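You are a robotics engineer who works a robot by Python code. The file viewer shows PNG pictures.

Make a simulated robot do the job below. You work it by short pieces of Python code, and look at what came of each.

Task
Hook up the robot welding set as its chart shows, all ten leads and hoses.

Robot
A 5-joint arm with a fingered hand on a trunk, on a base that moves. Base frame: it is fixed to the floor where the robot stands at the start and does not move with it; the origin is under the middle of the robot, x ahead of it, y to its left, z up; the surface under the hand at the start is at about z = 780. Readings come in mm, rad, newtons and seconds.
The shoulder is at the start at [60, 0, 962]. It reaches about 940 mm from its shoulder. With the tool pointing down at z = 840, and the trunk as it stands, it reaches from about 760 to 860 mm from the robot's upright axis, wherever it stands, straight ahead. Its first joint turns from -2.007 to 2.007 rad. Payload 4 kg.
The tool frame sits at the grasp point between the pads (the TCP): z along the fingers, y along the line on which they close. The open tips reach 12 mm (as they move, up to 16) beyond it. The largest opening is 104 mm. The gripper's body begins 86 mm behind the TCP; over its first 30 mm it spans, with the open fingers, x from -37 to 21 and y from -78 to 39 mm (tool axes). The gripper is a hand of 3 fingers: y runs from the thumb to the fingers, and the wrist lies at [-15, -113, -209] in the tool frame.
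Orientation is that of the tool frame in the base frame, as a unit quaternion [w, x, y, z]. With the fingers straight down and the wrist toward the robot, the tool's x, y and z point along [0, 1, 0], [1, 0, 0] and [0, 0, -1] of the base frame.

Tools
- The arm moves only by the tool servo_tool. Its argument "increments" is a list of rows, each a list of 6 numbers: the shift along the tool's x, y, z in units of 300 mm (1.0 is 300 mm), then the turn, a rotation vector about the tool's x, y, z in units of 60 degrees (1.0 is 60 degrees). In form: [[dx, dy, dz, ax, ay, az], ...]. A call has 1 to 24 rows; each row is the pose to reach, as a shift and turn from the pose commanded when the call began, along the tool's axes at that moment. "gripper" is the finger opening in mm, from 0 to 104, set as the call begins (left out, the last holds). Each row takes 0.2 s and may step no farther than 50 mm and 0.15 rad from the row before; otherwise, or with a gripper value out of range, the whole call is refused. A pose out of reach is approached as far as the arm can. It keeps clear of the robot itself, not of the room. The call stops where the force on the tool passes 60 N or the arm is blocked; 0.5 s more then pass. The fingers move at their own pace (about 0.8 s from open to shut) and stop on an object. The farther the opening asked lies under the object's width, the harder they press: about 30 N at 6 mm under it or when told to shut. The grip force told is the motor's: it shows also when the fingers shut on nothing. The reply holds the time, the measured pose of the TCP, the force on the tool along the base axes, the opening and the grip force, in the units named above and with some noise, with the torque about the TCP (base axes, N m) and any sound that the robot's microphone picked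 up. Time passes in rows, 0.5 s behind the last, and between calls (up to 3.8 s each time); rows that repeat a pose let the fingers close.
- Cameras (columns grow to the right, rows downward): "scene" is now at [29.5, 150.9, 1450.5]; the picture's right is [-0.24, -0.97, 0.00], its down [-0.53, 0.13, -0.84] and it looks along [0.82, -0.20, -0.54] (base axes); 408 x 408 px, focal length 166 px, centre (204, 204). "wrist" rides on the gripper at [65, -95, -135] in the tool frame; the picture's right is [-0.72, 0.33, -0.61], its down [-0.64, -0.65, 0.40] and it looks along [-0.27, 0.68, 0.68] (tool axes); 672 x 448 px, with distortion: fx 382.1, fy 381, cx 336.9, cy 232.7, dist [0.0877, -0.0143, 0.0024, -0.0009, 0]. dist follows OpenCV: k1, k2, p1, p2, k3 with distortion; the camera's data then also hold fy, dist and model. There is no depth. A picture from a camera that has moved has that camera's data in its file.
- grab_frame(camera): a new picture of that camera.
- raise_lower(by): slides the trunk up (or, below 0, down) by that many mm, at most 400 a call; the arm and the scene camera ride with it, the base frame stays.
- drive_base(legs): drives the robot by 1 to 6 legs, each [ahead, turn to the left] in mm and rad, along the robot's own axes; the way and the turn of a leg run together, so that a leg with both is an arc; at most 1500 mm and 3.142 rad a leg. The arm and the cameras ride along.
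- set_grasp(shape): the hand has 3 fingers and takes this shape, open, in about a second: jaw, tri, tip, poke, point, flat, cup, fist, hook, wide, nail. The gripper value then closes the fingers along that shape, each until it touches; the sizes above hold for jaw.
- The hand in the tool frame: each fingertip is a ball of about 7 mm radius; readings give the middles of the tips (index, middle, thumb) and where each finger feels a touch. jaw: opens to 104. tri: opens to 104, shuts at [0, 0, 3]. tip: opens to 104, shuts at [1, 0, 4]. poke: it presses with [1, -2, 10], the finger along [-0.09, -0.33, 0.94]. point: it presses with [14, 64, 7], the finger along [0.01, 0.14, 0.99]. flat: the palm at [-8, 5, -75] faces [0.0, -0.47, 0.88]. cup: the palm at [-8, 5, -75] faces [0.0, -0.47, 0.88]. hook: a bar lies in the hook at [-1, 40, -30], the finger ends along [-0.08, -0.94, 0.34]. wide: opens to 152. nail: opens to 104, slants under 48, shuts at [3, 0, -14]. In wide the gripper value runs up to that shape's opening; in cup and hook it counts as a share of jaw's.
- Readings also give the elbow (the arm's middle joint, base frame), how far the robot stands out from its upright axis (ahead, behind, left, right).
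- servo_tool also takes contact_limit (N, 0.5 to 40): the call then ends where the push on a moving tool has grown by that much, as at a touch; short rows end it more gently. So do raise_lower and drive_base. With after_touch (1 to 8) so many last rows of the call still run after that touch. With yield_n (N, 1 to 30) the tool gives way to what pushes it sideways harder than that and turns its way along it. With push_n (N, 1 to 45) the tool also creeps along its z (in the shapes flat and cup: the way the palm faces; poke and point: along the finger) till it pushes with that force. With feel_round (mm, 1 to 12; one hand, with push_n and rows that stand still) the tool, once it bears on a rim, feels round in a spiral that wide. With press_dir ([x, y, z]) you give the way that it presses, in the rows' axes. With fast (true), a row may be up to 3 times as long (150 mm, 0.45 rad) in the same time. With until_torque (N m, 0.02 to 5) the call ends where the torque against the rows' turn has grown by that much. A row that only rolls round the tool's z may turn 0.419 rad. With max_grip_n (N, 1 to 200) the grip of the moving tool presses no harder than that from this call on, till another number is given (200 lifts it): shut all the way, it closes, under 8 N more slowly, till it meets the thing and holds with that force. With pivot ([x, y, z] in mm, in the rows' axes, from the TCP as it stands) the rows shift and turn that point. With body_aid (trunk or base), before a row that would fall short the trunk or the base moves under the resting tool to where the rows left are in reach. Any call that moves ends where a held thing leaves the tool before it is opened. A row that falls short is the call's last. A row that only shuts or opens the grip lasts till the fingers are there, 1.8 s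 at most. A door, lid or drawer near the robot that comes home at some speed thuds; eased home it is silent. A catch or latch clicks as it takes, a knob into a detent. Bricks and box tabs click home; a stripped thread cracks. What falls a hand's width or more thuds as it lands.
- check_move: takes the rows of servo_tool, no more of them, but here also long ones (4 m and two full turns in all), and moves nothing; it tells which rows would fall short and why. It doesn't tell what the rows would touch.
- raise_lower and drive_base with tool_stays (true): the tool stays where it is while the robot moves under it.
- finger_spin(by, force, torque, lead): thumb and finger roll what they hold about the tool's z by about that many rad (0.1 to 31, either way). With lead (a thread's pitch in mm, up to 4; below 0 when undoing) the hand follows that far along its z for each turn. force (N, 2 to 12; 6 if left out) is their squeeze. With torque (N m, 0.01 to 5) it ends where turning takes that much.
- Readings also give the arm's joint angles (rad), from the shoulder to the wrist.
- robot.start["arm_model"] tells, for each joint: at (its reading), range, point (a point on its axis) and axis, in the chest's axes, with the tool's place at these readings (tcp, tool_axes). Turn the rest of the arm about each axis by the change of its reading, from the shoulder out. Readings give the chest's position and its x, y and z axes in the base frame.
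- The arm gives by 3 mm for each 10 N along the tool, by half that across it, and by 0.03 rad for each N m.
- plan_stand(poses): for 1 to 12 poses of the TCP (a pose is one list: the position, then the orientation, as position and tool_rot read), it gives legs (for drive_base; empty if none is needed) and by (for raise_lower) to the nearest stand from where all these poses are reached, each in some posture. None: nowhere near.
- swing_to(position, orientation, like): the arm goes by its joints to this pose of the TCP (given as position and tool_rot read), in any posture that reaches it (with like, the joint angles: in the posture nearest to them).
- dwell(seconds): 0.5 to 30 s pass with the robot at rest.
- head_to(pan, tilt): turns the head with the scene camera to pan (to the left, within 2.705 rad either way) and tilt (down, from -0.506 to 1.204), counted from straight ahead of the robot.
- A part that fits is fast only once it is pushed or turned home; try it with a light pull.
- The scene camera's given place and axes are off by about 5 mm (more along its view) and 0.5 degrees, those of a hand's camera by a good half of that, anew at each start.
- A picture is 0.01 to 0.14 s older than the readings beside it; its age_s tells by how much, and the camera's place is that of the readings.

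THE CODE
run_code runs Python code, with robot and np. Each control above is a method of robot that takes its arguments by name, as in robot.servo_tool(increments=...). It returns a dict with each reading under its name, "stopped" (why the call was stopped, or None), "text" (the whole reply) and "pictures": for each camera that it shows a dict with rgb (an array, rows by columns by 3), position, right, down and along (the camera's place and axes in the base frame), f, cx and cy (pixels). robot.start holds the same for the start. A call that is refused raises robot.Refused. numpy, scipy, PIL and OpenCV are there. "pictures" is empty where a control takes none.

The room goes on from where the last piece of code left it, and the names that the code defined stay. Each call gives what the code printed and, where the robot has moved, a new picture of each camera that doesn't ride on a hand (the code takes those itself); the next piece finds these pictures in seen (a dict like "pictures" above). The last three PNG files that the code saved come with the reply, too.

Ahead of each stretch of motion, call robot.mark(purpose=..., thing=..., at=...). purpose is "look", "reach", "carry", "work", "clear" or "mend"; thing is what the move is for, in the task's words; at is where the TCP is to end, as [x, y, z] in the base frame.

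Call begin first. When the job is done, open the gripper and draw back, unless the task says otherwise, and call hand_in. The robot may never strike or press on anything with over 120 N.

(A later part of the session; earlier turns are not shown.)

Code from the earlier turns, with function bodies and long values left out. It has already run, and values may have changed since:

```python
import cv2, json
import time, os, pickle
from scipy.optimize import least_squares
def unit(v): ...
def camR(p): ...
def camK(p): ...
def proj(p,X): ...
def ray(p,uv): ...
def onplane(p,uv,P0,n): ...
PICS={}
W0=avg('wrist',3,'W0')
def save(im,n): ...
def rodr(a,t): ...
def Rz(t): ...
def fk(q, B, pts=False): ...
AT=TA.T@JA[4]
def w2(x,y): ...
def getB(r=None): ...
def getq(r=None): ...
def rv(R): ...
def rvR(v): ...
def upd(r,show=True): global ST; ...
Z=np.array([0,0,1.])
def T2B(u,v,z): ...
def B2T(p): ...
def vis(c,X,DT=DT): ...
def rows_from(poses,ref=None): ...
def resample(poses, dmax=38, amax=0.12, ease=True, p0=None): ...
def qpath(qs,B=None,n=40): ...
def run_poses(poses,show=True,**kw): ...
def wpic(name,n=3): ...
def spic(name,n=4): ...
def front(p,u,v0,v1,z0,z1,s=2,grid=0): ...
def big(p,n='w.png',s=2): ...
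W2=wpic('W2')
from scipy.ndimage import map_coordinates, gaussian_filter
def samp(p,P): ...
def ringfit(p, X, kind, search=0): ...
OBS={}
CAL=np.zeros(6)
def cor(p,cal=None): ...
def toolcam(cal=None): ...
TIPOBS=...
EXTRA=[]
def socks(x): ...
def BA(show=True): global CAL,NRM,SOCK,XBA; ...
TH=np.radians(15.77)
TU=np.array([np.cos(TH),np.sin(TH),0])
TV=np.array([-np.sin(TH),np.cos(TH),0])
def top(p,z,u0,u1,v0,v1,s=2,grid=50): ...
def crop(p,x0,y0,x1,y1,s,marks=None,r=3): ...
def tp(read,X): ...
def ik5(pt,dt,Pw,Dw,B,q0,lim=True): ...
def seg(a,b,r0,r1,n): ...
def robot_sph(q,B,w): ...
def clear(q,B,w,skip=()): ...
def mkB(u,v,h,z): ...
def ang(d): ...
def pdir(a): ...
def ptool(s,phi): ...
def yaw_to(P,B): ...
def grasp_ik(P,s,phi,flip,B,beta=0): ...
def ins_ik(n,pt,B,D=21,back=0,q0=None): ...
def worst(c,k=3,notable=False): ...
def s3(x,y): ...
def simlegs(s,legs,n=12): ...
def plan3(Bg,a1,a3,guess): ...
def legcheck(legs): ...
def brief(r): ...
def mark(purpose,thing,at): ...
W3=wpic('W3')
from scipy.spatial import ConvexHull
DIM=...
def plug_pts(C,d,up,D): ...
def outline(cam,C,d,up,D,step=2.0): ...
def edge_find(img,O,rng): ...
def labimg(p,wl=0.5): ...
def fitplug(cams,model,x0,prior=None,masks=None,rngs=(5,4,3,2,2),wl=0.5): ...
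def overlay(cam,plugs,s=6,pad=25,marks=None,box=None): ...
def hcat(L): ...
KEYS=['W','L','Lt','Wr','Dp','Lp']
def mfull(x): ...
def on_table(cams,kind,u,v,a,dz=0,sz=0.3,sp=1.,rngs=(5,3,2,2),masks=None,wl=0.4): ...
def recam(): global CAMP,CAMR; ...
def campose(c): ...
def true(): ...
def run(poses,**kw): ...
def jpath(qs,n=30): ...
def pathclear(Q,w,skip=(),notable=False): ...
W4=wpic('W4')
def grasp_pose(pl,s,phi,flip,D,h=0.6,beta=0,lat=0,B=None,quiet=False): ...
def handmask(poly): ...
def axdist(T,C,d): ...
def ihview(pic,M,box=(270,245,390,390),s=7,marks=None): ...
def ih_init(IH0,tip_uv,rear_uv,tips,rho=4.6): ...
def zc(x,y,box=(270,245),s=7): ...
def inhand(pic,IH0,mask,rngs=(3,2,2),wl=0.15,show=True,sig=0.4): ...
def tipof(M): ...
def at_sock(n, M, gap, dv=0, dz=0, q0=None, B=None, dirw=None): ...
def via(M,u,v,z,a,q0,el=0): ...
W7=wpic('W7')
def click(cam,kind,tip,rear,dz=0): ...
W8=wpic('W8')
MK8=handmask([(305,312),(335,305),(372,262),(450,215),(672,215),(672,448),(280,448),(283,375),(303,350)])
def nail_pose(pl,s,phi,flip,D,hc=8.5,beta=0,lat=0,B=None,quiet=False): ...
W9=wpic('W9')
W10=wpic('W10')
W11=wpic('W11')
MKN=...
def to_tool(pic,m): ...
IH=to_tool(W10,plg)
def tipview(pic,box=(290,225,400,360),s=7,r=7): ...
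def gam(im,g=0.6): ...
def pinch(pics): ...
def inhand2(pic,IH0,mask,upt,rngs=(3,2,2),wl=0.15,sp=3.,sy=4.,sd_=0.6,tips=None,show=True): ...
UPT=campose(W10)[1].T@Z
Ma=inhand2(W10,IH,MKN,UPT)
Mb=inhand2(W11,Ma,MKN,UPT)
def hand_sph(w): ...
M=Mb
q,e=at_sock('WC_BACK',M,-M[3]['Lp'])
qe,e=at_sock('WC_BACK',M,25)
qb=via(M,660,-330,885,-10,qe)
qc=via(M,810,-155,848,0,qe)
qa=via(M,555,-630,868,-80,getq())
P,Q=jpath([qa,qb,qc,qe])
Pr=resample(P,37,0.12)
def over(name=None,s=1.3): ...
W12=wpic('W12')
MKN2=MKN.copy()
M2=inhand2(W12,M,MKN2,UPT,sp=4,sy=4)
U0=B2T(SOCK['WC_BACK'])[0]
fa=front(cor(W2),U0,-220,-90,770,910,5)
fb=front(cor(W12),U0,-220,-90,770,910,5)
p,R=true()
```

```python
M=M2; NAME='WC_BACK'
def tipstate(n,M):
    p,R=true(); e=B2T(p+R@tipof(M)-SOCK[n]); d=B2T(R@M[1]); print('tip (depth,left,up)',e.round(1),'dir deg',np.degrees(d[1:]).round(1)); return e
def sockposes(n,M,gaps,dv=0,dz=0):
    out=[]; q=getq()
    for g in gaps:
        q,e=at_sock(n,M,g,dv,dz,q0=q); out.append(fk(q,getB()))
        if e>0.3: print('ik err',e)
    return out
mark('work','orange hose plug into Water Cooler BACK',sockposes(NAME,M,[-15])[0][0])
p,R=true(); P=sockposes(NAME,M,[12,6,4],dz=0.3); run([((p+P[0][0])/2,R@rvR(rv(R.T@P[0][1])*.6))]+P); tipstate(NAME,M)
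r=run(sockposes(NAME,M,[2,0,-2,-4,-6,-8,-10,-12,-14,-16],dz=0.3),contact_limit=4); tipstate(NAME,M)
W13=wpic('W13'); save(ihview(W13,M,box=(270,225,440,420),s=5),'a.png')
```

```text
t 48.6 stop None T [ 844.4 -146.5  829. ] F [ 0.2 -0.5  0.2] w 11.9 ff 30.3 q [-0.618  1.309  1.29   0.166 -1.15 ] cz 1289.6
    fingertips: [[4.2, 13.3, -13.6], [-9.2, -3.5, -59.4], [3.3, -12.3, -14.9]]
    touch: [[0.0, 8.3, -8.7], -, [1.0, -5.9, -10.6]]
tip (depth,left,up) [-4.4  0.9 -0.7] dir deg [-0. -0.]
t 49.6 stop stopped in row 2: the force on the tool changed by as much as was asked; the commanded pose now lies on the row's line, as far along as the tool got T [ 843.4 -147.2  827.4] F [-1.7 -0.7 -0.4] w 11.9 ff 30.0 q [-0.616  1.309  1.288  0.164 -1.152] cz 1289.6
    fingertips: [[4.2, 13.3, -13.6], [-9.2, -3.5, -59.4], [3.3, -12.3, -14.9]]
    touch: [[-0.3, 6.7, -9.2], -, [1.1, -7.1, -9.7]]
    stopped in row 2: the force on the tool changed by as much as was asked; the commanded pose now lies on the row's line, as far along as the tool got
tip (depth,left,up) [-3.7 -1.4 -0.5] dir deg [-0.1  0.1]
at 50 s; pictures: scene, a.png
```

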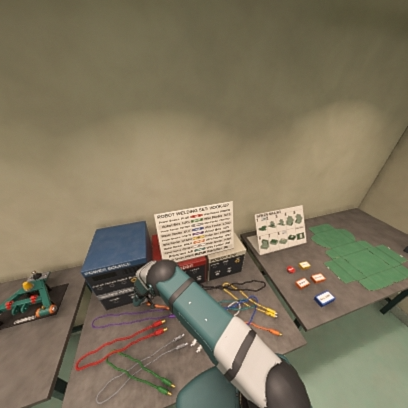

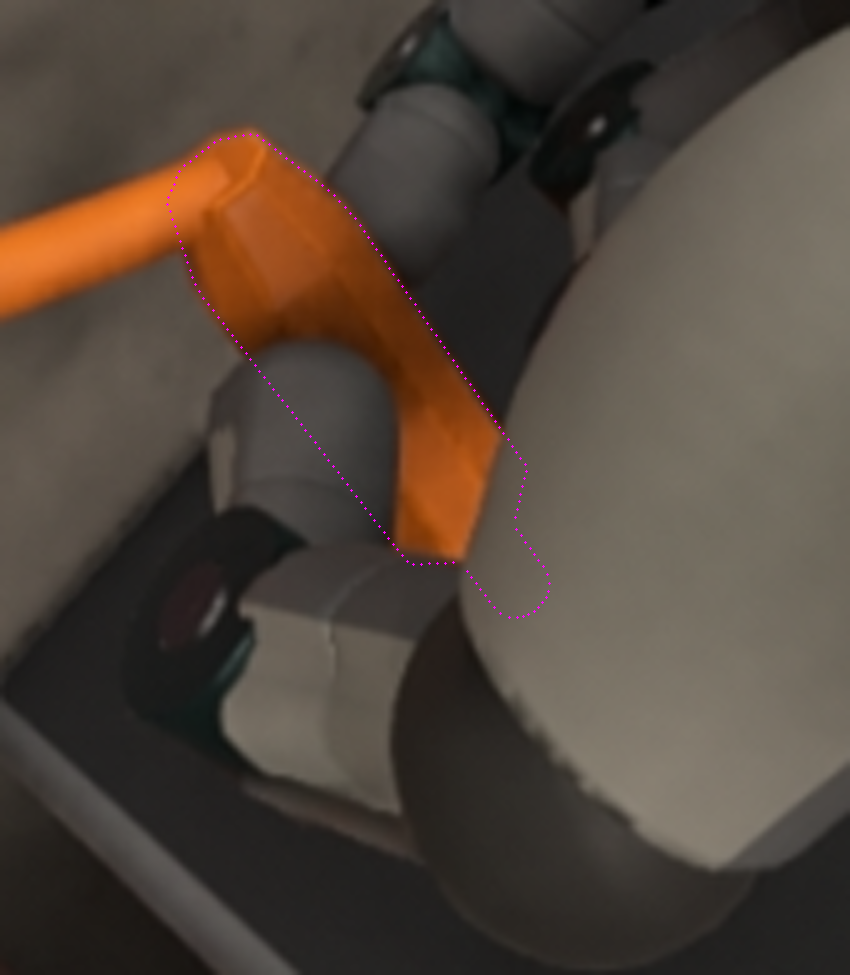

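```python
def feel(M,rad=5,push=15,n=3):
    p,R=true(); r=upd(robot.servo_tool(increments=[[0]*6]*n,push_n=push,feel_round=rad,press_dir=[float(x) for x in R.T@TU]),False); brief(r); return r
r=feel(M); tipstate(NAME,M)
W14=wpic('W14'); save(ihview(W14,M,box=(270,225,440,420),s=5),'a.png')
```

```text
t 54.9 stop stopped in row 3: it sank and bears again, or is held from two sides; the commanded pose is now the measured one T [ 850.6 -146.3  829.8] F [-3.3  0.3 -0.9] w 11.1 ff 30.3 q [-0.616  1.304  1.312  0.108 -1.229] cz 1289.6
    mean force: [-8.05, -1.57, -0.82]
    fingertips: [[4.0, 10.9, -15.9], [-9.2, -3.5, -59.4], [6.0, -11.5, -15.5]]
    touch: [[1.6, 6.2, -11.8], -, [4.1, -7.6, -11.8]]
    out of reach, approached as far as the arm can: row 3 (row 3: the arm can't take that pose from this posture; short by 0.0 mm and 0.0 rad)
    the tool went since the first touch: [4.9, 2.2, 0.8]
    stopped in row 3: it sank and bears again, or is held from two sides; the commanded pose is now the measured one
tip (depth,left,up) [0.2 2.3 2.7] dir deg [4.  2.9]
at 55 s; pictures: scene, a.png
```

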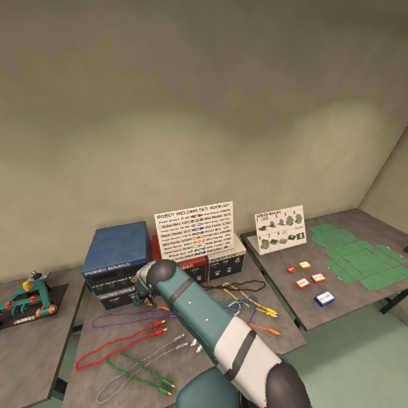

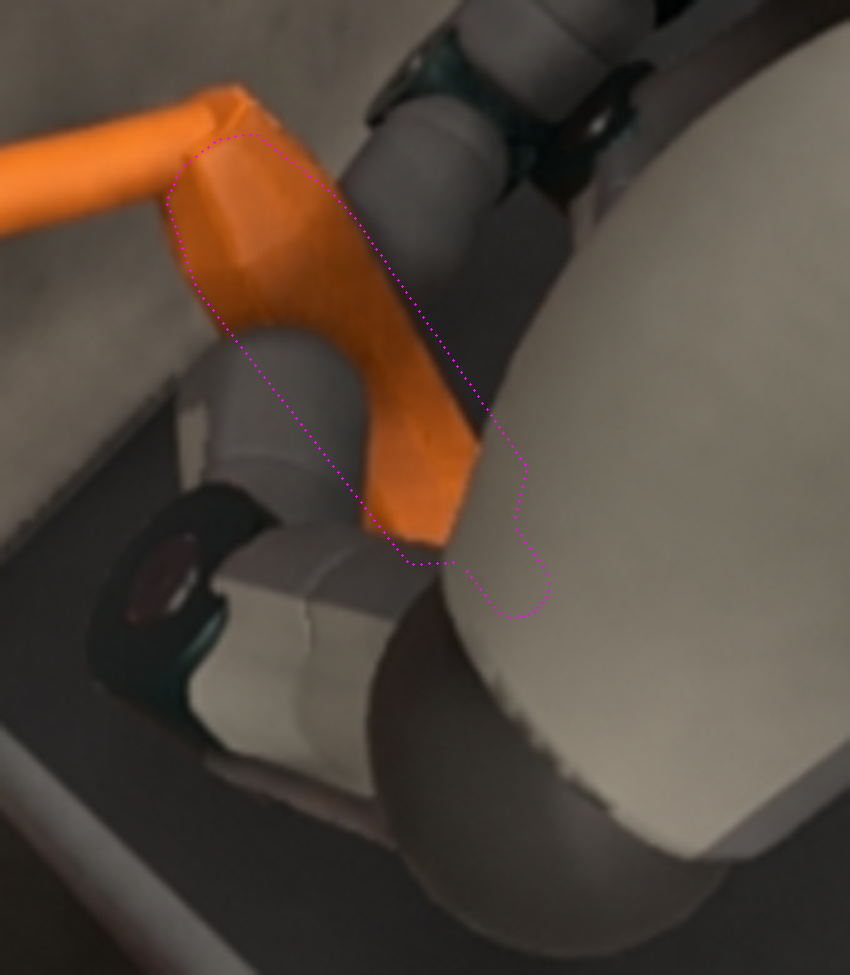

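```python
def shiftmask(m,dx,dy): return cv2.warpAffine(m,np.float32([[1,0,dx],[0,1,dy]]),(672,448),borderValue=1)
MK14=shiftmask(MKN,-5,-2); cv2.fillPoly(MK14,[np.array([(290,245),(316,240),(314,252),(306,266),(290,275)],np.int32)],0)
C,d,u,D=M; d1=unit(d+np.array([0,-.1,.06])); M0=(C+np.array([3,-2,-1.5]),d1,u,D)
M3=inhand2(W14,M0,MK14,UPT,rngs=(5,4,3,2,2),sp=15,sy=10); tipstate(NAME,M3)
M13=inhand2(W13,M,MKN2,UPT,sp=15,sy=10); p,R=campose(W13); print(B2T(p+R@tipof(M13)-SOCK[NAME]),B2T(R@M13[1]))
c=cor(W14); pts=[SOCK[NAME]+11.2*(np.cos(a)*TV+np.sin(a)*Z) for a in np.linspace(0,6.28,24)]+[SOCK[NAME]]
p,R=campose(W14); im=ihview(W14,M3,box=(280,230,400,390),marks=(np.array(pts)-p)@R)
save(gam(hcat([im,crop(W14,280,230,400,390,7)]),.75),'a.png')
```

```text
inhand dx [ 1.  -0.9  2.2 -5.8 -5.9 -2.7] sd [0.6 0.3 0.4 3.  4.  1.7] err 0.13 50 d [-0.942 -0.15   0.299] tip [-30.3  -5.4  -0.1] tips-axis [11.5 12.4] pitch 6.1 yaw -4.1 a.p 0.15 D 23.5
tip (depth,left,up) [-3.8 -4.4  7. ] dir deg [-4.6 10.5]
inhand dx [ 0.  -0.1 -0.1 -1.1 -1.4  0.7] sd [0.4 0.3 0.4 2.1 2.4 1.4] err 0.16 48 d [-0.942  0.02   0.335] tip [-33.8   1.6   1.6] tips-axis [12.6 13.4] pitch 4.6 yaw 0.2 a.p 0.28 D 25.5
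[-3.816 -1.911  0.672] [ 0.999 -0.013  0.03 ]
at 55 s; pictures: a.png
```

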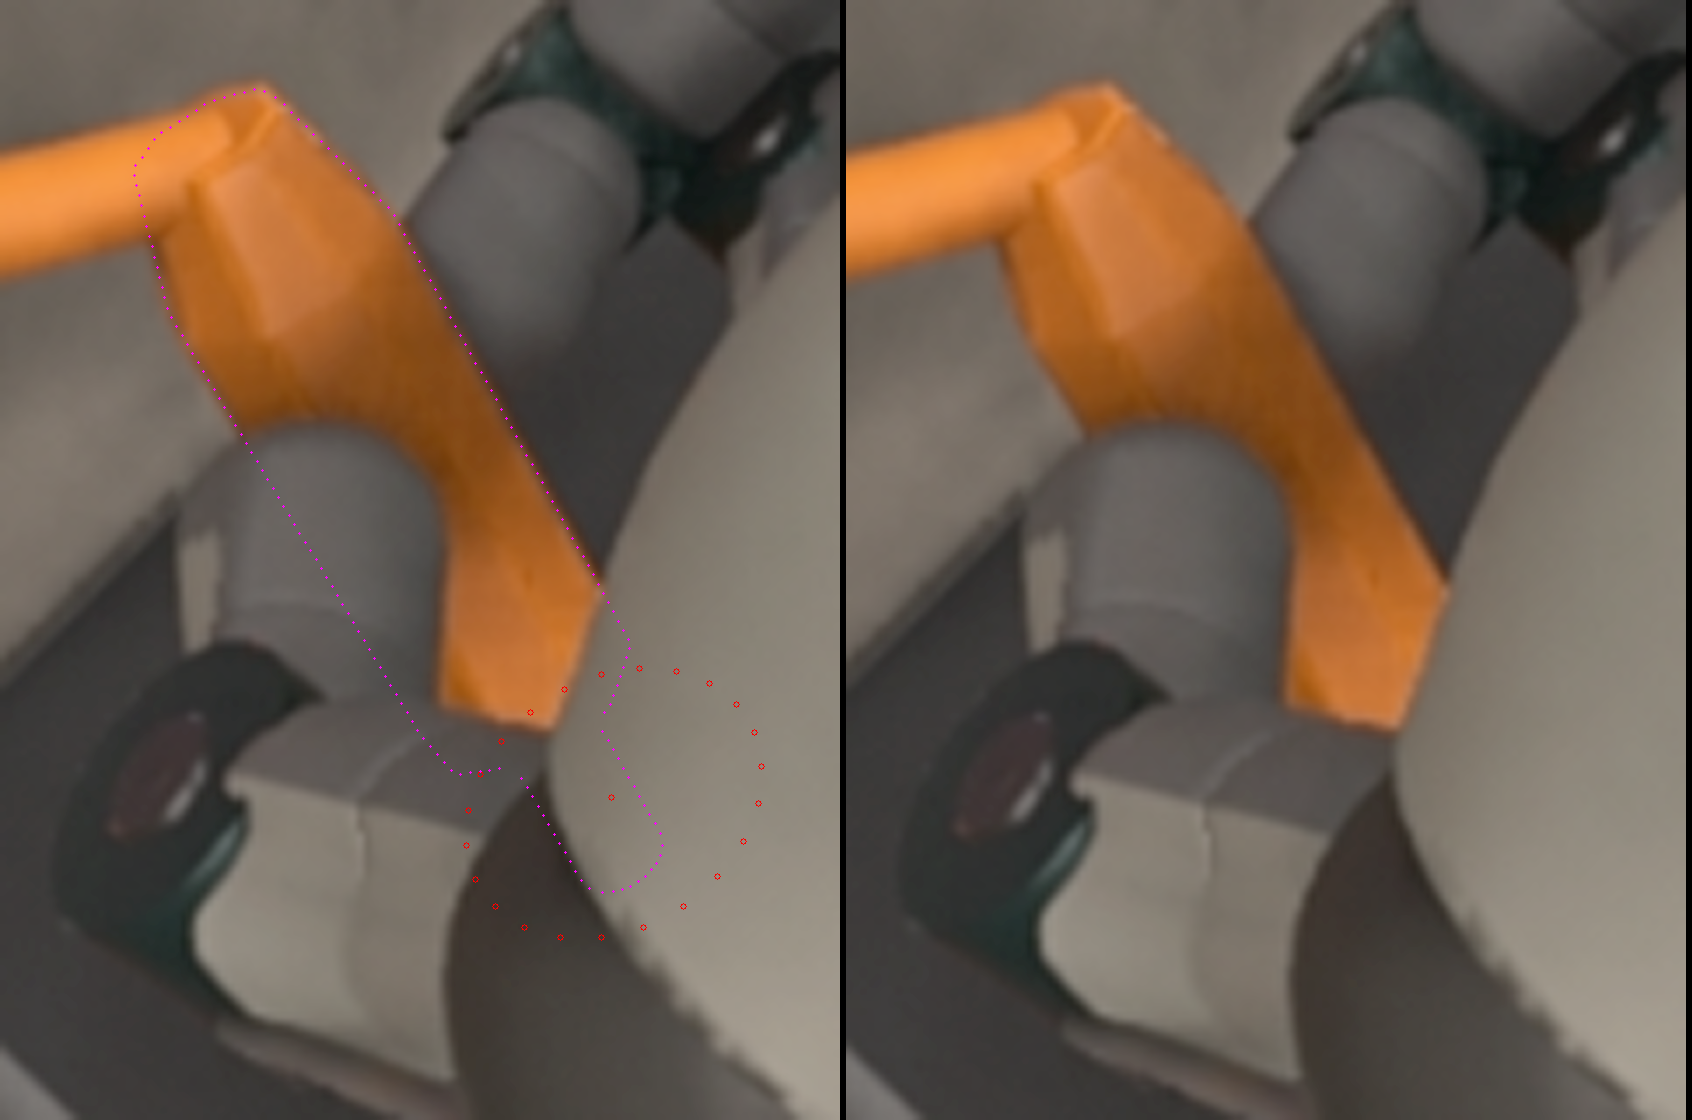

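```python
FAC=[[i,(i+1)%8,8+(i+1)%8,8+i] for i in range(8)]+[[8+i,8+(i+1)%8,16+(i+1)%8,16+i] for i in range(8)]+[list(range(8)),list(range(16,24))]
EDG={}
for fi,f in enumerate(FAC):
    for a,b in zip(f,f[1:]+f[:1]): EDG.setdefault((min(a,b),max(a,b)),[]).append(fi)
def wire(cam,C,d,up,D,step=1.5):
    body,pin=plug_pts(C,d,up,D); cen=body.mean(0); vis_=[]
    for f in FAC:
        V=body[f]; n=np.cross(V[1]-V[0],V[2]-V[1]); n=unit(n); n*=np.sign(n@(V.mean(0)-cen)); vis_.append(n@unit(cam['position']-V.mean(0)))
    P=proj(cam,body); Pp=proj(cam,pin); Hb=ConvexHull(P); Hp=ConvexHull(Pp); out=[]; pinfront=vis_[16]>0
    for (i,j),(f,g) in EDG.items():
        hi,lo=max(vis_[f],vis_[g]),min(vis_[f],vis_[g])
        if hi<=0: continue
        sil=lo<=0
        if not sil and lo<0.2: continue
        a,b=P[i],P[j]; L=np.linalg.norm(b-a); n=int(round(L/step))
        if n<1: continue
        nr=np.array([b[1]-a[1],a[0]-b[0]])/L
        if nr@((a+b)/2-P.mean(0))<0: nr=-nr
        for t in (np.arange(n)+.5)/n:
            if not sil and min(t,1-t)*L<1.2: continue
            x=a+(b-a)*t
            if pinfront and (Hp.equations@np.r_[x,1]).max()<1.5: continue
            out.append((0,i,j,t,x[0],x[1],nr[0],nr[1],0 if sil else 1))
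    vs=Hp.vertices
    for i,j in zip(vs,np.roll(vs,-1)):
        a,b=Pp[i],Pp[j]; L=np.linalg.norm(b-a); n=max(1,int(round(L/step))); nr=np.array([b[1]-a[1],a[0]-b[0]])/max(L,1e-9)
        for t in (np.arange(n)+.5)/n:
            x=a+(b-a)*t
            if (Hb.equations@np.r_[x,1]).max()<1.0 and not pinfront: continue
            if pinfront and i<16 and j<16: continue
            out.append((1,i,j,t,x[0],x[1],nr[0],nr[1],2))
    return np.array(out)
def edge2(img,O,rng,thr):
    # gradients averaged along each model edge's direction
    s=np.arange(-rng-.5,rng+.51,.25); I=0
    for k in(-1.,0,1.):
        X=O[:,4:5]+O[:,6:7]*s-k*O[:,7:8]; Y=O[:,5:6]+O[:,7:8]*s+k*O[:,6:7]
        I=I+np.stack([map_coordinates(img[:,:,c],[Y,X],order=1,mode='nearest') for c in range(3)],-1)/3
    G=np.linalg.norm(I[:,4:]-I[:,:-4],axis=2); sc=s[2:-2]; i0=(G*np.exp(-.5*(sc/(rng*1.0))**2)).argmax(1); r=np.arange(len(O)); i=np.clip(i0,1,len(sc)-2)
    for _ in range(3): i=np.clip(i+(G[r,i+1]>G[r,i]).astype(int)-((G[r,i-1]>G[r,i])&~(G[r,i+1]>G[r,i])).astype(int),1,len(sc)-2)
    g0,g1,g2=G[r,i-1],G[r,i],G[r,i+1]; off=np.clip(.5*(g0-g2)/np.minimum(g0-2*g1+g2,-1e-6),-1,1)*.25
    e=O[:,4:6]+O[:,6:8]*(sc[i]+off)[:,None]; ok=(g1>thr)&(g1>=g0)&(g1>=g2)&(e[:,0]>1)&(e[:,0]<img.shape[1]-2)&(e[:,1]>1)&(e[:,1]<img.shape[0]-2)
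    return e,ok,g1
def fitwire(cams,model,x0,prior=None,masks=None,rngs=(3,2,1.5,1.5,1.5),wl=0.2,wlpin=None,dbg=None):
    x=np.array(x0,float); imgs=[(labimg(c,wl),labimg(c,1.0),labimg(c,wl if wlpin is None else wlpin)) for c in cams]
    for rng in rngs:
        data=[]
        for ci,(c,ims) in enumerate(zip(cams,imgs)):
            O=wire(c,*model(x)); E=np.zeros((len(O),2)); OK=np.zeros(len(O),bool); Wt=np.ones(len(O))
            for ty,thr,rg in((0,3.,rng),(1,1.1,min(rng,2.)),(2,3.,rng)):
                m=O[:,8]==ty
                if m.any():
                    E[m],OK[m],g=edge2(ims[ty],O[m],rg,thr)
                    Wt[m]=np.clip(g/3,.3,1) if ty==1 else 1
            if masks is not None and masks[ci] is not None: OK&=masks[ci][np.clip(O[:,5].round().astype(int),0,447),np.clip(O[:,4].round().astype(int),0,671)]>0
            data.append((c,O[OK],E[OK],Wt[OK]))
        def res(x):
            r=[]; body,pin=plug_pts(*model(x))
            for c,O,e,w in data:
                P=np.vstack([proj(c,body),proj(c,pin)]); i=(O[:,1]+24*O[:,0]).astype(int); j=(O[:,2]+24*O[:,0]).astype(int); t=O[:,3:4]
                r.append(((P[i]*(1-t)+P[j]*t-e)*O[:,6:8]).sum(1)/0.5*w)
            if prior is not None: r.append(prior(x))
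            return np.concatenate(r)
        o=least_squares(res,x,loss='soft_l1',f_scale=0.7); x=o.x
    n=sum(len(d[1]) for d in data)
    if dbg is not None: dbg[:]=data
    return x,np.median(np.abs(o.fun[:n]))*.5,n,np.sqrt(np.diag(np.linalg.pinv(o.jac.T@o.jac)))
def wview(cam,m,box=None,s=7,marks=None,pad=12,data=None,g=0.8):
    O=wire(cam,*m,step=2.); A=O[:,4:6]
    if box is None: box=(*np.maximum(A.min(0)-pad,0).astype(int),*np.minimum(A.max(0)+pad,[672,448]).astype(int))
    im=gam(crop(cam,*box,s,marks),g)
    for x,y in A: cv2.circle(im,(int((x-box[0]+.5)*s),int((y-box[1]+.5)*s)),1,(255,0,255),-1)
    if data is not None:
        for x,y in data[2]: cv2.circle(im,(int((x-box[0]+.5)*s),int((y-box[1]+.5)*s)),1,(0,255,255),-1)
    return im
def mfull(x): return T2B(*x[:3]),pdir(x[3])*np.cos(np.radians(x[4]))+Z*np.sin(np.radians(x[4])),rodr(pdir(x[3]),np.radians(x[11]))@Z,dict(zip(KEYS,x[5:11]))
dbg=[]; D=DIM['hose']
MK9=handmask([(304,316),(318,308),(338,310),(348,325),(348,345),(362,345),(368,300),(385,262),(450,215),(672,215),(672,448),(280,448),(283,375),(303,350)])
cams=[cor(W7),cor(W8),cor(W9)]
x,e,n,sd=fitwire(cams,mfull,[469.5,-702.5,788,-113.6,0]+[D[k] for k in KEYS]+[0],masks=[None,MK8,MK9],dbg=dbg,prior=lambda x:np.array([(x[10]-15.2)/.3,(x[9]-6.3)/.3])); print(x,e,n,sd)
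save(hcat([wview(c,mfull(x),data=d,s=6) for c,d in zip(cams,dbg)]),'a.png')
cams=[cor(W3),cor(W4)]; MK4=handmask([(280,335),(310,326),(355,322),(385,262),(450,215),(672,215),(672,448),(280,448)])
x2,e,n,sd=fitwire(cams,mfull,[506.7,-776,788,-133,0]+[D[k] for k in KEYS]+[0],masks=[None,MK4],dbg=dbg); print(x2,e,n,sd)
save(hcat([wview(c,mfull(x2),data=d,s=7) for c,d in zip(cams,dbg)]+[crop(W0,180,60,270,130,7)]),'b.png')
```

```text
[ 469.095 -703.99   787.848 -113.599    1.694   14.388   35.208   10.996    8.632    6.99    15.2      0.066] 0.2715532754009032 503 [0.05  0.097 0.094 0.081 0.188 0.044 0.225 0.213 0.13  0.222 0.3   0.236]
[ 506.448 -774.138  791.027 -133.616    0.763   14.321   35.901   10.365    9.134    6.196   14.688    0.617] 0.23863206495805772 450 [0.099 0.154 0.258 0.241 0.445 0.046 0.256 0.235 0.187 0.128 0.249 0.346]
at 55 s; pictures: a.png
```

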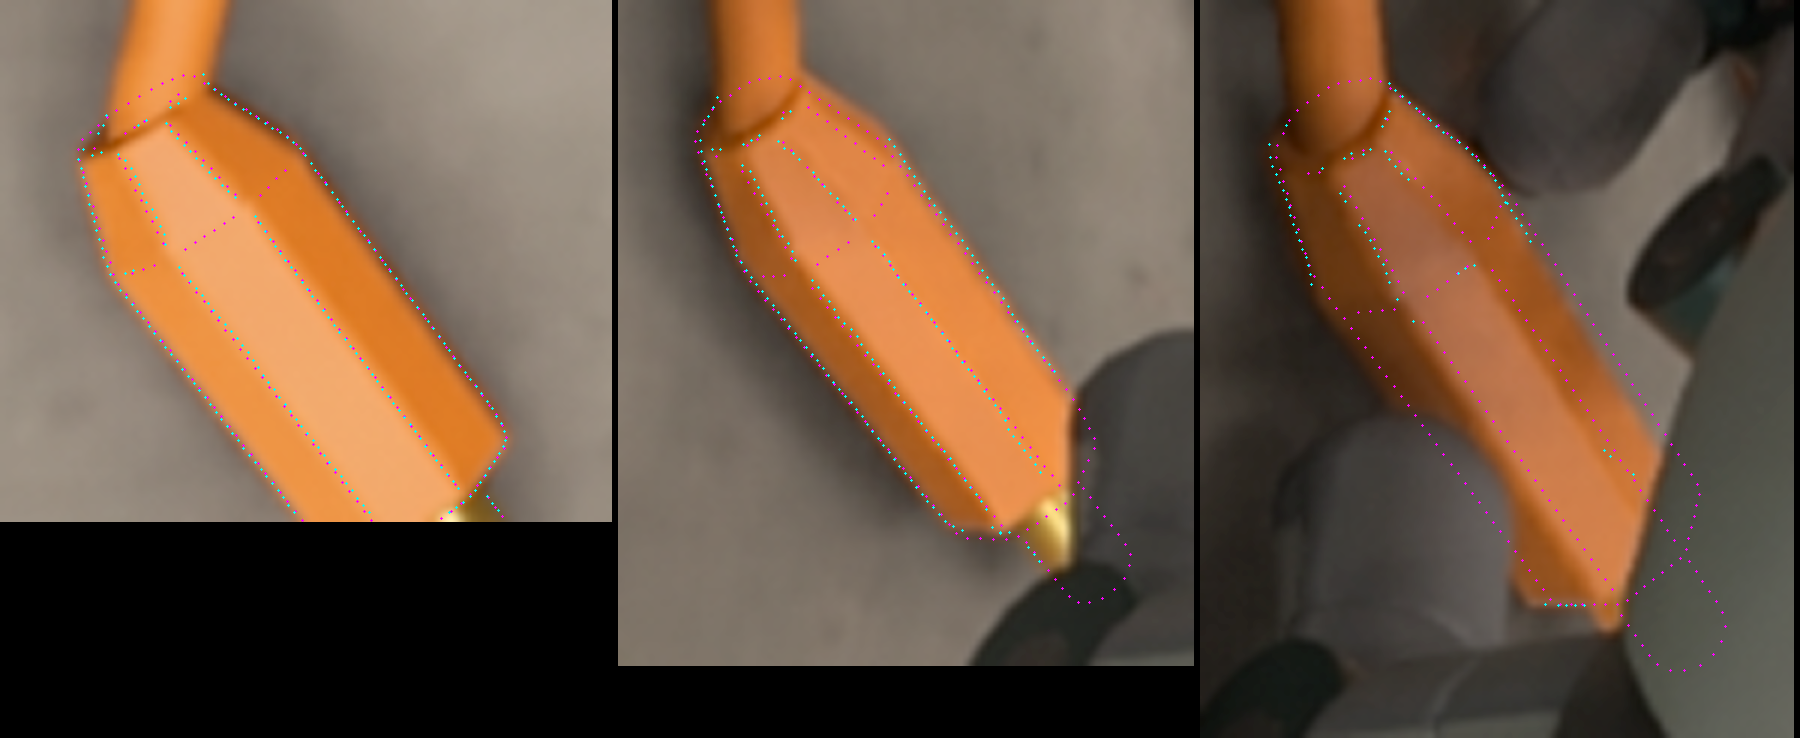

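```python
MSTAT=handmask([(270,448),(235,448),(262,375),(275,300),(300,240),(335,200),(365,175),(435,135),(672,155),(672,448)])
sift=cv2.SIFT_create(contrastThreshold=0.012); FE={}
def feats(k):
    if k not in FE:
        g=cv2.cvtColor(PICS[k]['rgb'],cv2.COLOR_RGB2GRAY); g=cv2.resize(g,None,fx=2,fy=2,interpolation=cv2.INTER_CUBIC)
        kp,de=sift.detectAndCompute(g,cv2.resize(MSTAT,None,fx=2,fy=2,interpolation=cv2.INTER_NEAREST)); FE[k]=(np.array([((p.pt[0]-.25)+.5)/2-.5 for p in kp]),np.array([((p.pt[1]-.25)+.5)/2-.5 for p in kp]),de)
    return FE[k]
def match(a,b):
    xa,ya,da=feats(a); xb,yb,db=feats(b); ms=cv2.BFMatcher().knnMatch(da,db,k=2); ms=[m[0] for m in ms if m[0].distance<0.75*m[1].distance]
    if not ms: return np.zeros((0,4))
    A=np.array([[xa[m.queryIdx],ya[m.queryIdx],xb[m.trainIdx],yb[m.trainIdx]] for m in ms]); return np.unique(A.round(2),axis=0)
def epi(ca,cb,A):
    ra,rb=ray(ca,A[:,:2]),ray(cb,A[:,2:]); t=cb['position']-ca['position']; n=np.cross(ra,rb); nn=np.linalg.norm(n,axis=1)
    la=np.einsum('ij,ij->i',np.cross(t,rb),n)/nn**2; lb=np.einsum('ij,ij->i',np.cross(t,ra),n)/nn**2
    return (n@t)/nn/np.hypot(la,lb)*382,la,lb,ca['position']+ra*la[:,None]
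WK=['W0','W1','W2','W3','W4','W5','W6','W7','W8','W9','W11','W12','W13','W14']; MT={}
for i,a in enumerate(WK):
    for b in WK[i+1:]:
        A=match(a,b)
        if len(A)<6 or np.linalg.norm(PICS[a]['position']-PICS[b]['position'])<15: continue
        e,la,lb,X=epi(cor(PICS[a]),cor(PICS[b]),A); ok=(np.abs(e)<3)&(la>50)&(lb>50)
        if ok.sum()>=6: MT[(a,b)]=A[ok]; print(a,b,len(A),ok.sum(),np.median(e[ok]).round(2),np.median(np.abs(e[ok]-np.median(e[ok]))).round(2))
```

```text
W0 W1 134 42 0.04 0.14
W0 W3 103 32 -0.45 0.35
W0 W4 92 11 -0.07 0.62
W0 W5 94 9 -0.29 0.74
W0 W6 68 8 0.1 0.23
W0 W7 90 18 0.6 0.39
W0 W8 114 28 -0.57 0.19
W0 W9 87 13 -0.25 0.54
W0 W11 94 29 -0.95 0.22
W1 W8 68 18 -0.4 0.1
W1 W9 55 6 -0.31 0.2
W1 W11 48 8 -0.71 0.03
W3 W4 108 75 -0.31 0.15
W3 W5 120 65 0.06 0.15
W3 W6 147 113 0.46 0.12
W3 W8 89 46 -0.27 0.12
W3 W9 79 45 0.05 0.11
W3 W11 72 31 -0.7 0.13
W4 W6 115 85 -0.77 0.15
W4 W8 69 39 0.08 0.12
W4 W9 68 42 0.16 0.09
W4 W11 70 34 -0.45 0.22
W5 W6 141 107 -0.42 0.13
W5 W8 67 39 0.54 0.33
W5 W9 80 42 -0.12 0.09
W5 W11 61 31 -0.26 0.36
W6 W8 82 49 -0.77 0.1
W6 W9 84 55 -0.48 0.13
W6 W11 84 41 -1.15 0.13
W7 W8 44 9 -1.52 0.28
W8 W9 239 178 0.25 0.1
W8 W11 323 256 -0.43 0.11
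W9 W11 226 178 0.66 0.09
W12 W13 64 35 -0.27 0.41
W12 W14 60 32 0.47 0.58
at 55 s; pictures: none, as the robot has not moved
```

```python
from scipy.sparse import lil_matrix
def BA2(keys,sigp=0.4,sigr=0.001,show=True):
    global CAL,SOCK,NRM,XBA,DEV
    sub={k:v[np.random.RandomState(0).permutation(len(v))[:40]] for k,v in MT.items() if k[0] in keys and k[1] in keys}
    nrm={k:(cv2.undistortPointsIter(v[:,:2].reshape(-1,1,2),*camK(W0),None,None,(3,50,1e-9)).reshape(-1,2),cv2.undistortPointsIter(v[:,2:].reshape(-1,1,2),*camK(W0),None,None,(3,50,1e-9)).reshape(-1,2)) for k,v in sub.items()}
    nrm={k:tuple(np.c_[a,np.ones(len(a))]/np.sqrt((a**2).sum(1)+1)[:,None] for a in v) for k,v in nrm.items()}
    M0={k:camR(PICS[k]) for k in keys}
    def res(x):
        S,n=socks(x); r=[]; cs={}; Ms={}; Rc=rvR(x[3:6])
        for j,k in enumerate(keys):
            dv=x[36+6*j:42+6*j]; Mk=M0[k]@rvR(dv[3:]); c=dict(PICS[k]); c['position']=PICS[k]['position']+dv[:3]+Mk@x[:3]; Mk=Mk@Rc; c['right'],c['down'],c['along']=Mk.T; cs[k]=c; Ms[k]=Mk
            ns=[nm for kk,nm in OBS if kk==k]
            if ns: r.append(((proj(c,[S[nm] for nm in ns])-np.array([OBS[(k,nm)] for nm in ns]))/0.25).ravel())
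            r.append(dv/np.array([sigp]*3+[sigr]*3))
        for (a,b),(na,nb) in nrm.items():
            ra,rb=na@Ms[a].T,nb@Ms[b].T; t=cs[b]['position']-cs[a]['position']; n=np.cross(ra,rb); nn=np.linalg.norm(n,axis=1)
            la=np.einsum('ij,ij->i',np.cross(t,rb),n)/nn**2; lb=np.einsum('ij,ij->i',np.cross(t,ra),n)/nn**2
            r.append((n@t)/nn/np.hypot(la,lb)*382/0.4)
        c=toolcam(x[:6])
        for X,uv in TIPOBS: r.append((proj(c,X)[0]-uv)/1.5)
        for f in EXTRA: r.append(np.atleast_1d(f(x,cs)))
        r.append(x[:3]/np.array([3,3,6])); r.append(x[3:6]/0.006); r.append(x[12:16]/0.3)
        return np.concatenate(r)
    x0=np.r_[XBA[:36],np.zeros(6*len(keys))]
    o=least_squares(res,x0,x_scale='jac',loss='soft_l1',f_scale=1.5,max_nfev=12); x=o.x; XBA=x; CAL=x[:6].copy(); SOCK,NRM=socks(x); DEV={k:x[36+6*j:42+6*j] for j,k in enumerate(keys)}
    sd=np.sqrt(np.diag(np.linalg.inv(o.jac.T@o.jac)))
    if show:
        print('cal',x[:3],np.degrees(x[3:6]),'sd',sd[:3],np.degrees(sd[3:6])); print('u0',x[6],sd[6],'yaw',np.degrees(TH+x[7]),'rows',x[8:12],sd[8:12],'box',x[12:16]); print('v',x[16:36],sd[16:36].max()); print('rms',np.sqrt(np.mean(o.fun**2)),np.median(np.abs(o.fun)))
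        D_=np.array(list(DEV.values())); print('dev rms',np.sqrt((D_**2).mean(0)))
for k in list(MT):
    if k[0]=='W12': print(k,B2T(epi(cor(PICS[k[0]]),cor(PICS[k[1]]),MT[k])[3])[:40:4].round(0).tolist())
t0=time.time(); BA2(WK); print(time.time()-t0)
```

```text
('W12', 'W13') [[754.0, -200.0, 799.0], [730.0, -165.0, 808.0], [750.0, -136.0, 792.0], [746.0, -74.0, 788.0], [784.0, 9.0, 788.0], [810.0, 49.0, 778.0], [818.0, 88.0, 786.0], [859.0, 126.0, 784.0], [881.0, 98.0, 823.0]]
('W12', 'W14') [[722.0, -168.0, 813.0], [746.0, -172.0, 795.0], [764.0, -35.0, 786.0], [790.0, -35.0, 797.0], [826.0, 44.0, 805.0], [829.0, 73.0, 817.0], [1043.0, 824.0, 481.0], [1095.0, 977.0, 509.0]]
cal [ 0.28   0.282 -5.572] [ 0.114  0.02  -0.191] sd [0.659 0.684 0.798] [0.088 0.09  0.061]
u0 882.475024013699 1.6196055640244507 yaw 15.808032776005902 rows [983.307 837.376 912.617 832.241] [0.783 0.986 0.817 0.961] box [ 0.     0.     0.006 -0.006]
v [  61.       5.697  -49.7    -99.95  -153.25    26.059  -64.698 -140.16  -270.841 -346.251 -421.715 -245.682 -311.07  -381.463 -446.85  -547.071 -617.384
 -697.435 -567.066 -647.267] 1.3595491411759526
rms 1.4234799034718753 0.3259900480707869
dev rms [0.286 0.467 0.506 0.001 0.001 0.001]
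2.891439437866211
at 55 s; pictures: none, as the robot has not moved
```

```python
DIM['hose']=dict(W=14.3,L=35.7,Lt=10.3,Wr=9.0,Dp=6.3,Lp=15.0)
def inhand3(pic,IH0,mask,rngs=(3,2,1.5,1.5,1.5),wl=0.2,wlpin=None,sd_=1.0,tips=None,show=True,dd=1.0,sa=15,D=None,dbg=None):
    c=dict(toolcam(),rgb=pic['rgb']); C0,d0,u0,D0=IH0; D=D or D0; e1=unit(np.cross(u0,d0)); e2=np.cross(d0,e1); ti,th=tips if tips is not None else pinch([pic]); G0=C0-d0*23; pl_=unit(ti-th)
    def m(x):
        Rr=rvR(np.radians(x[3]*e1+x[4]*e2+x[5]*d0)); d=Rr@d0; return G0+x[:3]+d*23,d,Rr@e2,D
    def prior(x):
        C,d,_,_=m(x); a=axdist([ti,th],C,d); return np.r_[(a[1]-a[0]-dd)/sd_*2,x[:3]/6,x[3:5]/sa*2,x[5]/12]
    x,e,n,sd=fitwire([c],m,np.zeros(6),prior=prior,masks=[mask],rngs=rngs,wl=wl,wlpin=wlpin,dbg=dbg); M=m(x)
    if show: print('inhand dx',x.round(1),'sd',sd.round(1),'err',round(e,2),n,'d',M[1],'tip',tipof(M).round(1),'tips-axis',axdist([ti,th],M[0],M[1]).round(1),'yaw',round(np.degrees(M[1]@pl_),1),'a.p',round(AT@M[1],2),'D',round(-(((ti+th)/2-M[0])@M[1]),1))
    return M
def tview(pic,M,**k): return wview(dict(toolcam(),rgb=pic['rgb']),M,**k)
ims=[]; FIT={}
for nm,M0_,mk in(('W11',Mb,MKN),('W12',M2,MKN2),('W13',M13,MKN2),('W14',M3,MK14)):
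    for sd_ in(1,20):
        dbg=[]; Mx=inhand3(PICS[nm],M0_,mk,D=DIM['hose'],dbg=dbg,sd_=sd_); p,R=campose(PICS[nm]); print('   ',nm,B2T(p+R@tipof(Mx)-SOCK[NAME]).round(1),np.degrees(B2T(R@Mx[1])[1:]).round(1))
        if sd_==1: FIT[nm]=Mx; ims.append(tview(PICS[nm],Mx,box=(295,238,380,345),data=dbg[0],s=7))
save(hcat(ims[1:]),'a.png')
```

```text
inhand dx [0.5 0.1 0.3 3.7 1.6 1. ] sd [0.3 0.3 0.3 0.8 0.9 0.6] err 0.29 123 d [-0.895  0.009  0.446] tip [-31.6   1.5   6.1] tips-axis [12.5 13.3] yaw 2.8 a.p 0.36 D 25.5
    W11 [-408.  -577.8  -20. ] [-52.2  -2.4]
inhand dx [ 0.7 -1.2 -1.   2.7  0.5  1.3] sd [0.3 0.8 0.8 0.9 1.  0.6] err 0.28 123 d [-0.902 -0.01   0.431] tip [-31.7  -0.5   4.2] tips-axis [13.7 11.9] yaw 1.7 a.p 0.34 D 24.8
    W11 [-409.6 -576.4  -18.3] [-51.7  -1.5]
inhand dx [-0.2  0.1  0.3  0.6 -0.9 -1.7] sd [0.3 0.3 0.3 0.8 1.  0.6] err 0.2 121 d [-0.931  0.027  0.364] tip [-33.4   2.    3. ] tips-axis [12.5 13.6] yaw 0.7 a.p 0.31 D 25.9
    W12 [-24.9   2.7  -2.1] [3.3 0.3]
inhand dx [-0.2  0.3  0.5  0.8 -0.7 -1.7] sd [0.3 0.7 0.7 0.9 1.2 0.6] err 0.19 118 d [-0.93   0.031  0.366] tip [-33.4   2.3   3.2] tips-axis [12.4 13.8] yaw 0.9 a.p 0.31 D 26.0
    W12 [-24.8   2.8  -2.5] [3.4 0. ]
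inhand dx [0.  0.1 0.1 1.4 1.  0.8] sd [0.3 0.3 0.3 0.8 0.9 0.7] err 0.27 135 d [-0.933  0.037  0.359] tip [-33.2   2.3   2.5] tips-axis [12.6 13.5] yaw 1.3 a.p 0.31 D 25.6
    W13 [-4.5 -1.5 -0.8] [-0.5  0. ]
inhand dx [ 0.1 -0.  -0.1  1.3  0.9  0.9] sd [0.3 0.7 0.8 0.9 1.2 0.7] err 0.27 136 d [-0.933  0.035  0.357] tip [-33.2   2.1   2.3] tips-axis [12.7 13.3] yaw 1.2 a.p 0.31 D 25.4
    W13 [-4.7 -1.6 -0.5] [-0.6  0.2]
inhand dx [ 0.9 -0.2 -0.7  3.7  4.8  4.4] sd [0.4 0.6 0.6 1.1 1.6 0.6] err 0.15 122 d [-0.927 -0.072  0.367] tip [-28.7  -2.6   1.6] tips-axis [11.7 12. ] yaw 0.3 a.p 0.25 D 22.7
    W14 [-5.1 -2.7  3.6] [-2.3  5. ]
inhand dx [ 0.7 -3.  -3.2 -0.5 -1.6  4.6] sd [0.3 0.7 0.7 1.1 1.5 0.6] err 0.16 123 d [-0.941 -0.177  0.288] tip [-29.4  -9.4  -3.8] tips-axis [13.9  8.6] yaw -5.6 a.p 0.12 D 22.4
    W14 [-6.8 -6.5 11.3] [-5.7 11.7]
at 55 s; pictures: a.png
```

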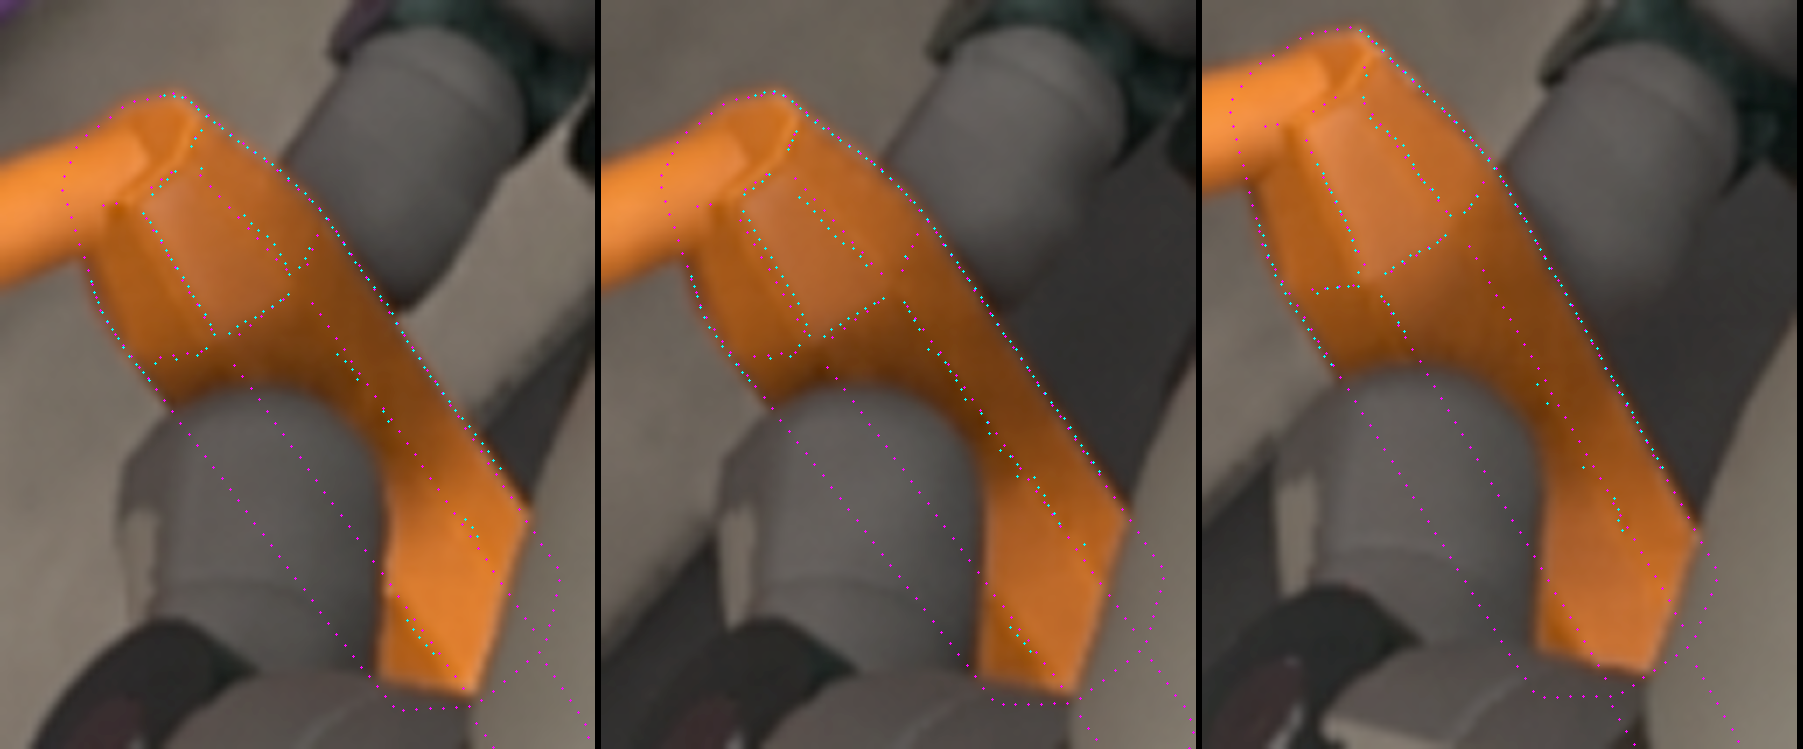

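```python
a=crop(W0,110,45,260,130,9); b=crop(W0,0,20,60,110,9); c=crop(W2,290,10,400,110,8); d=crop(W2,150,70,340,250,5)
save(hcat([a,b]),'c.png'); save(hcat([c,d]),'d.png')
```

```text
at 55 s; pictures: c.png, d.png
```

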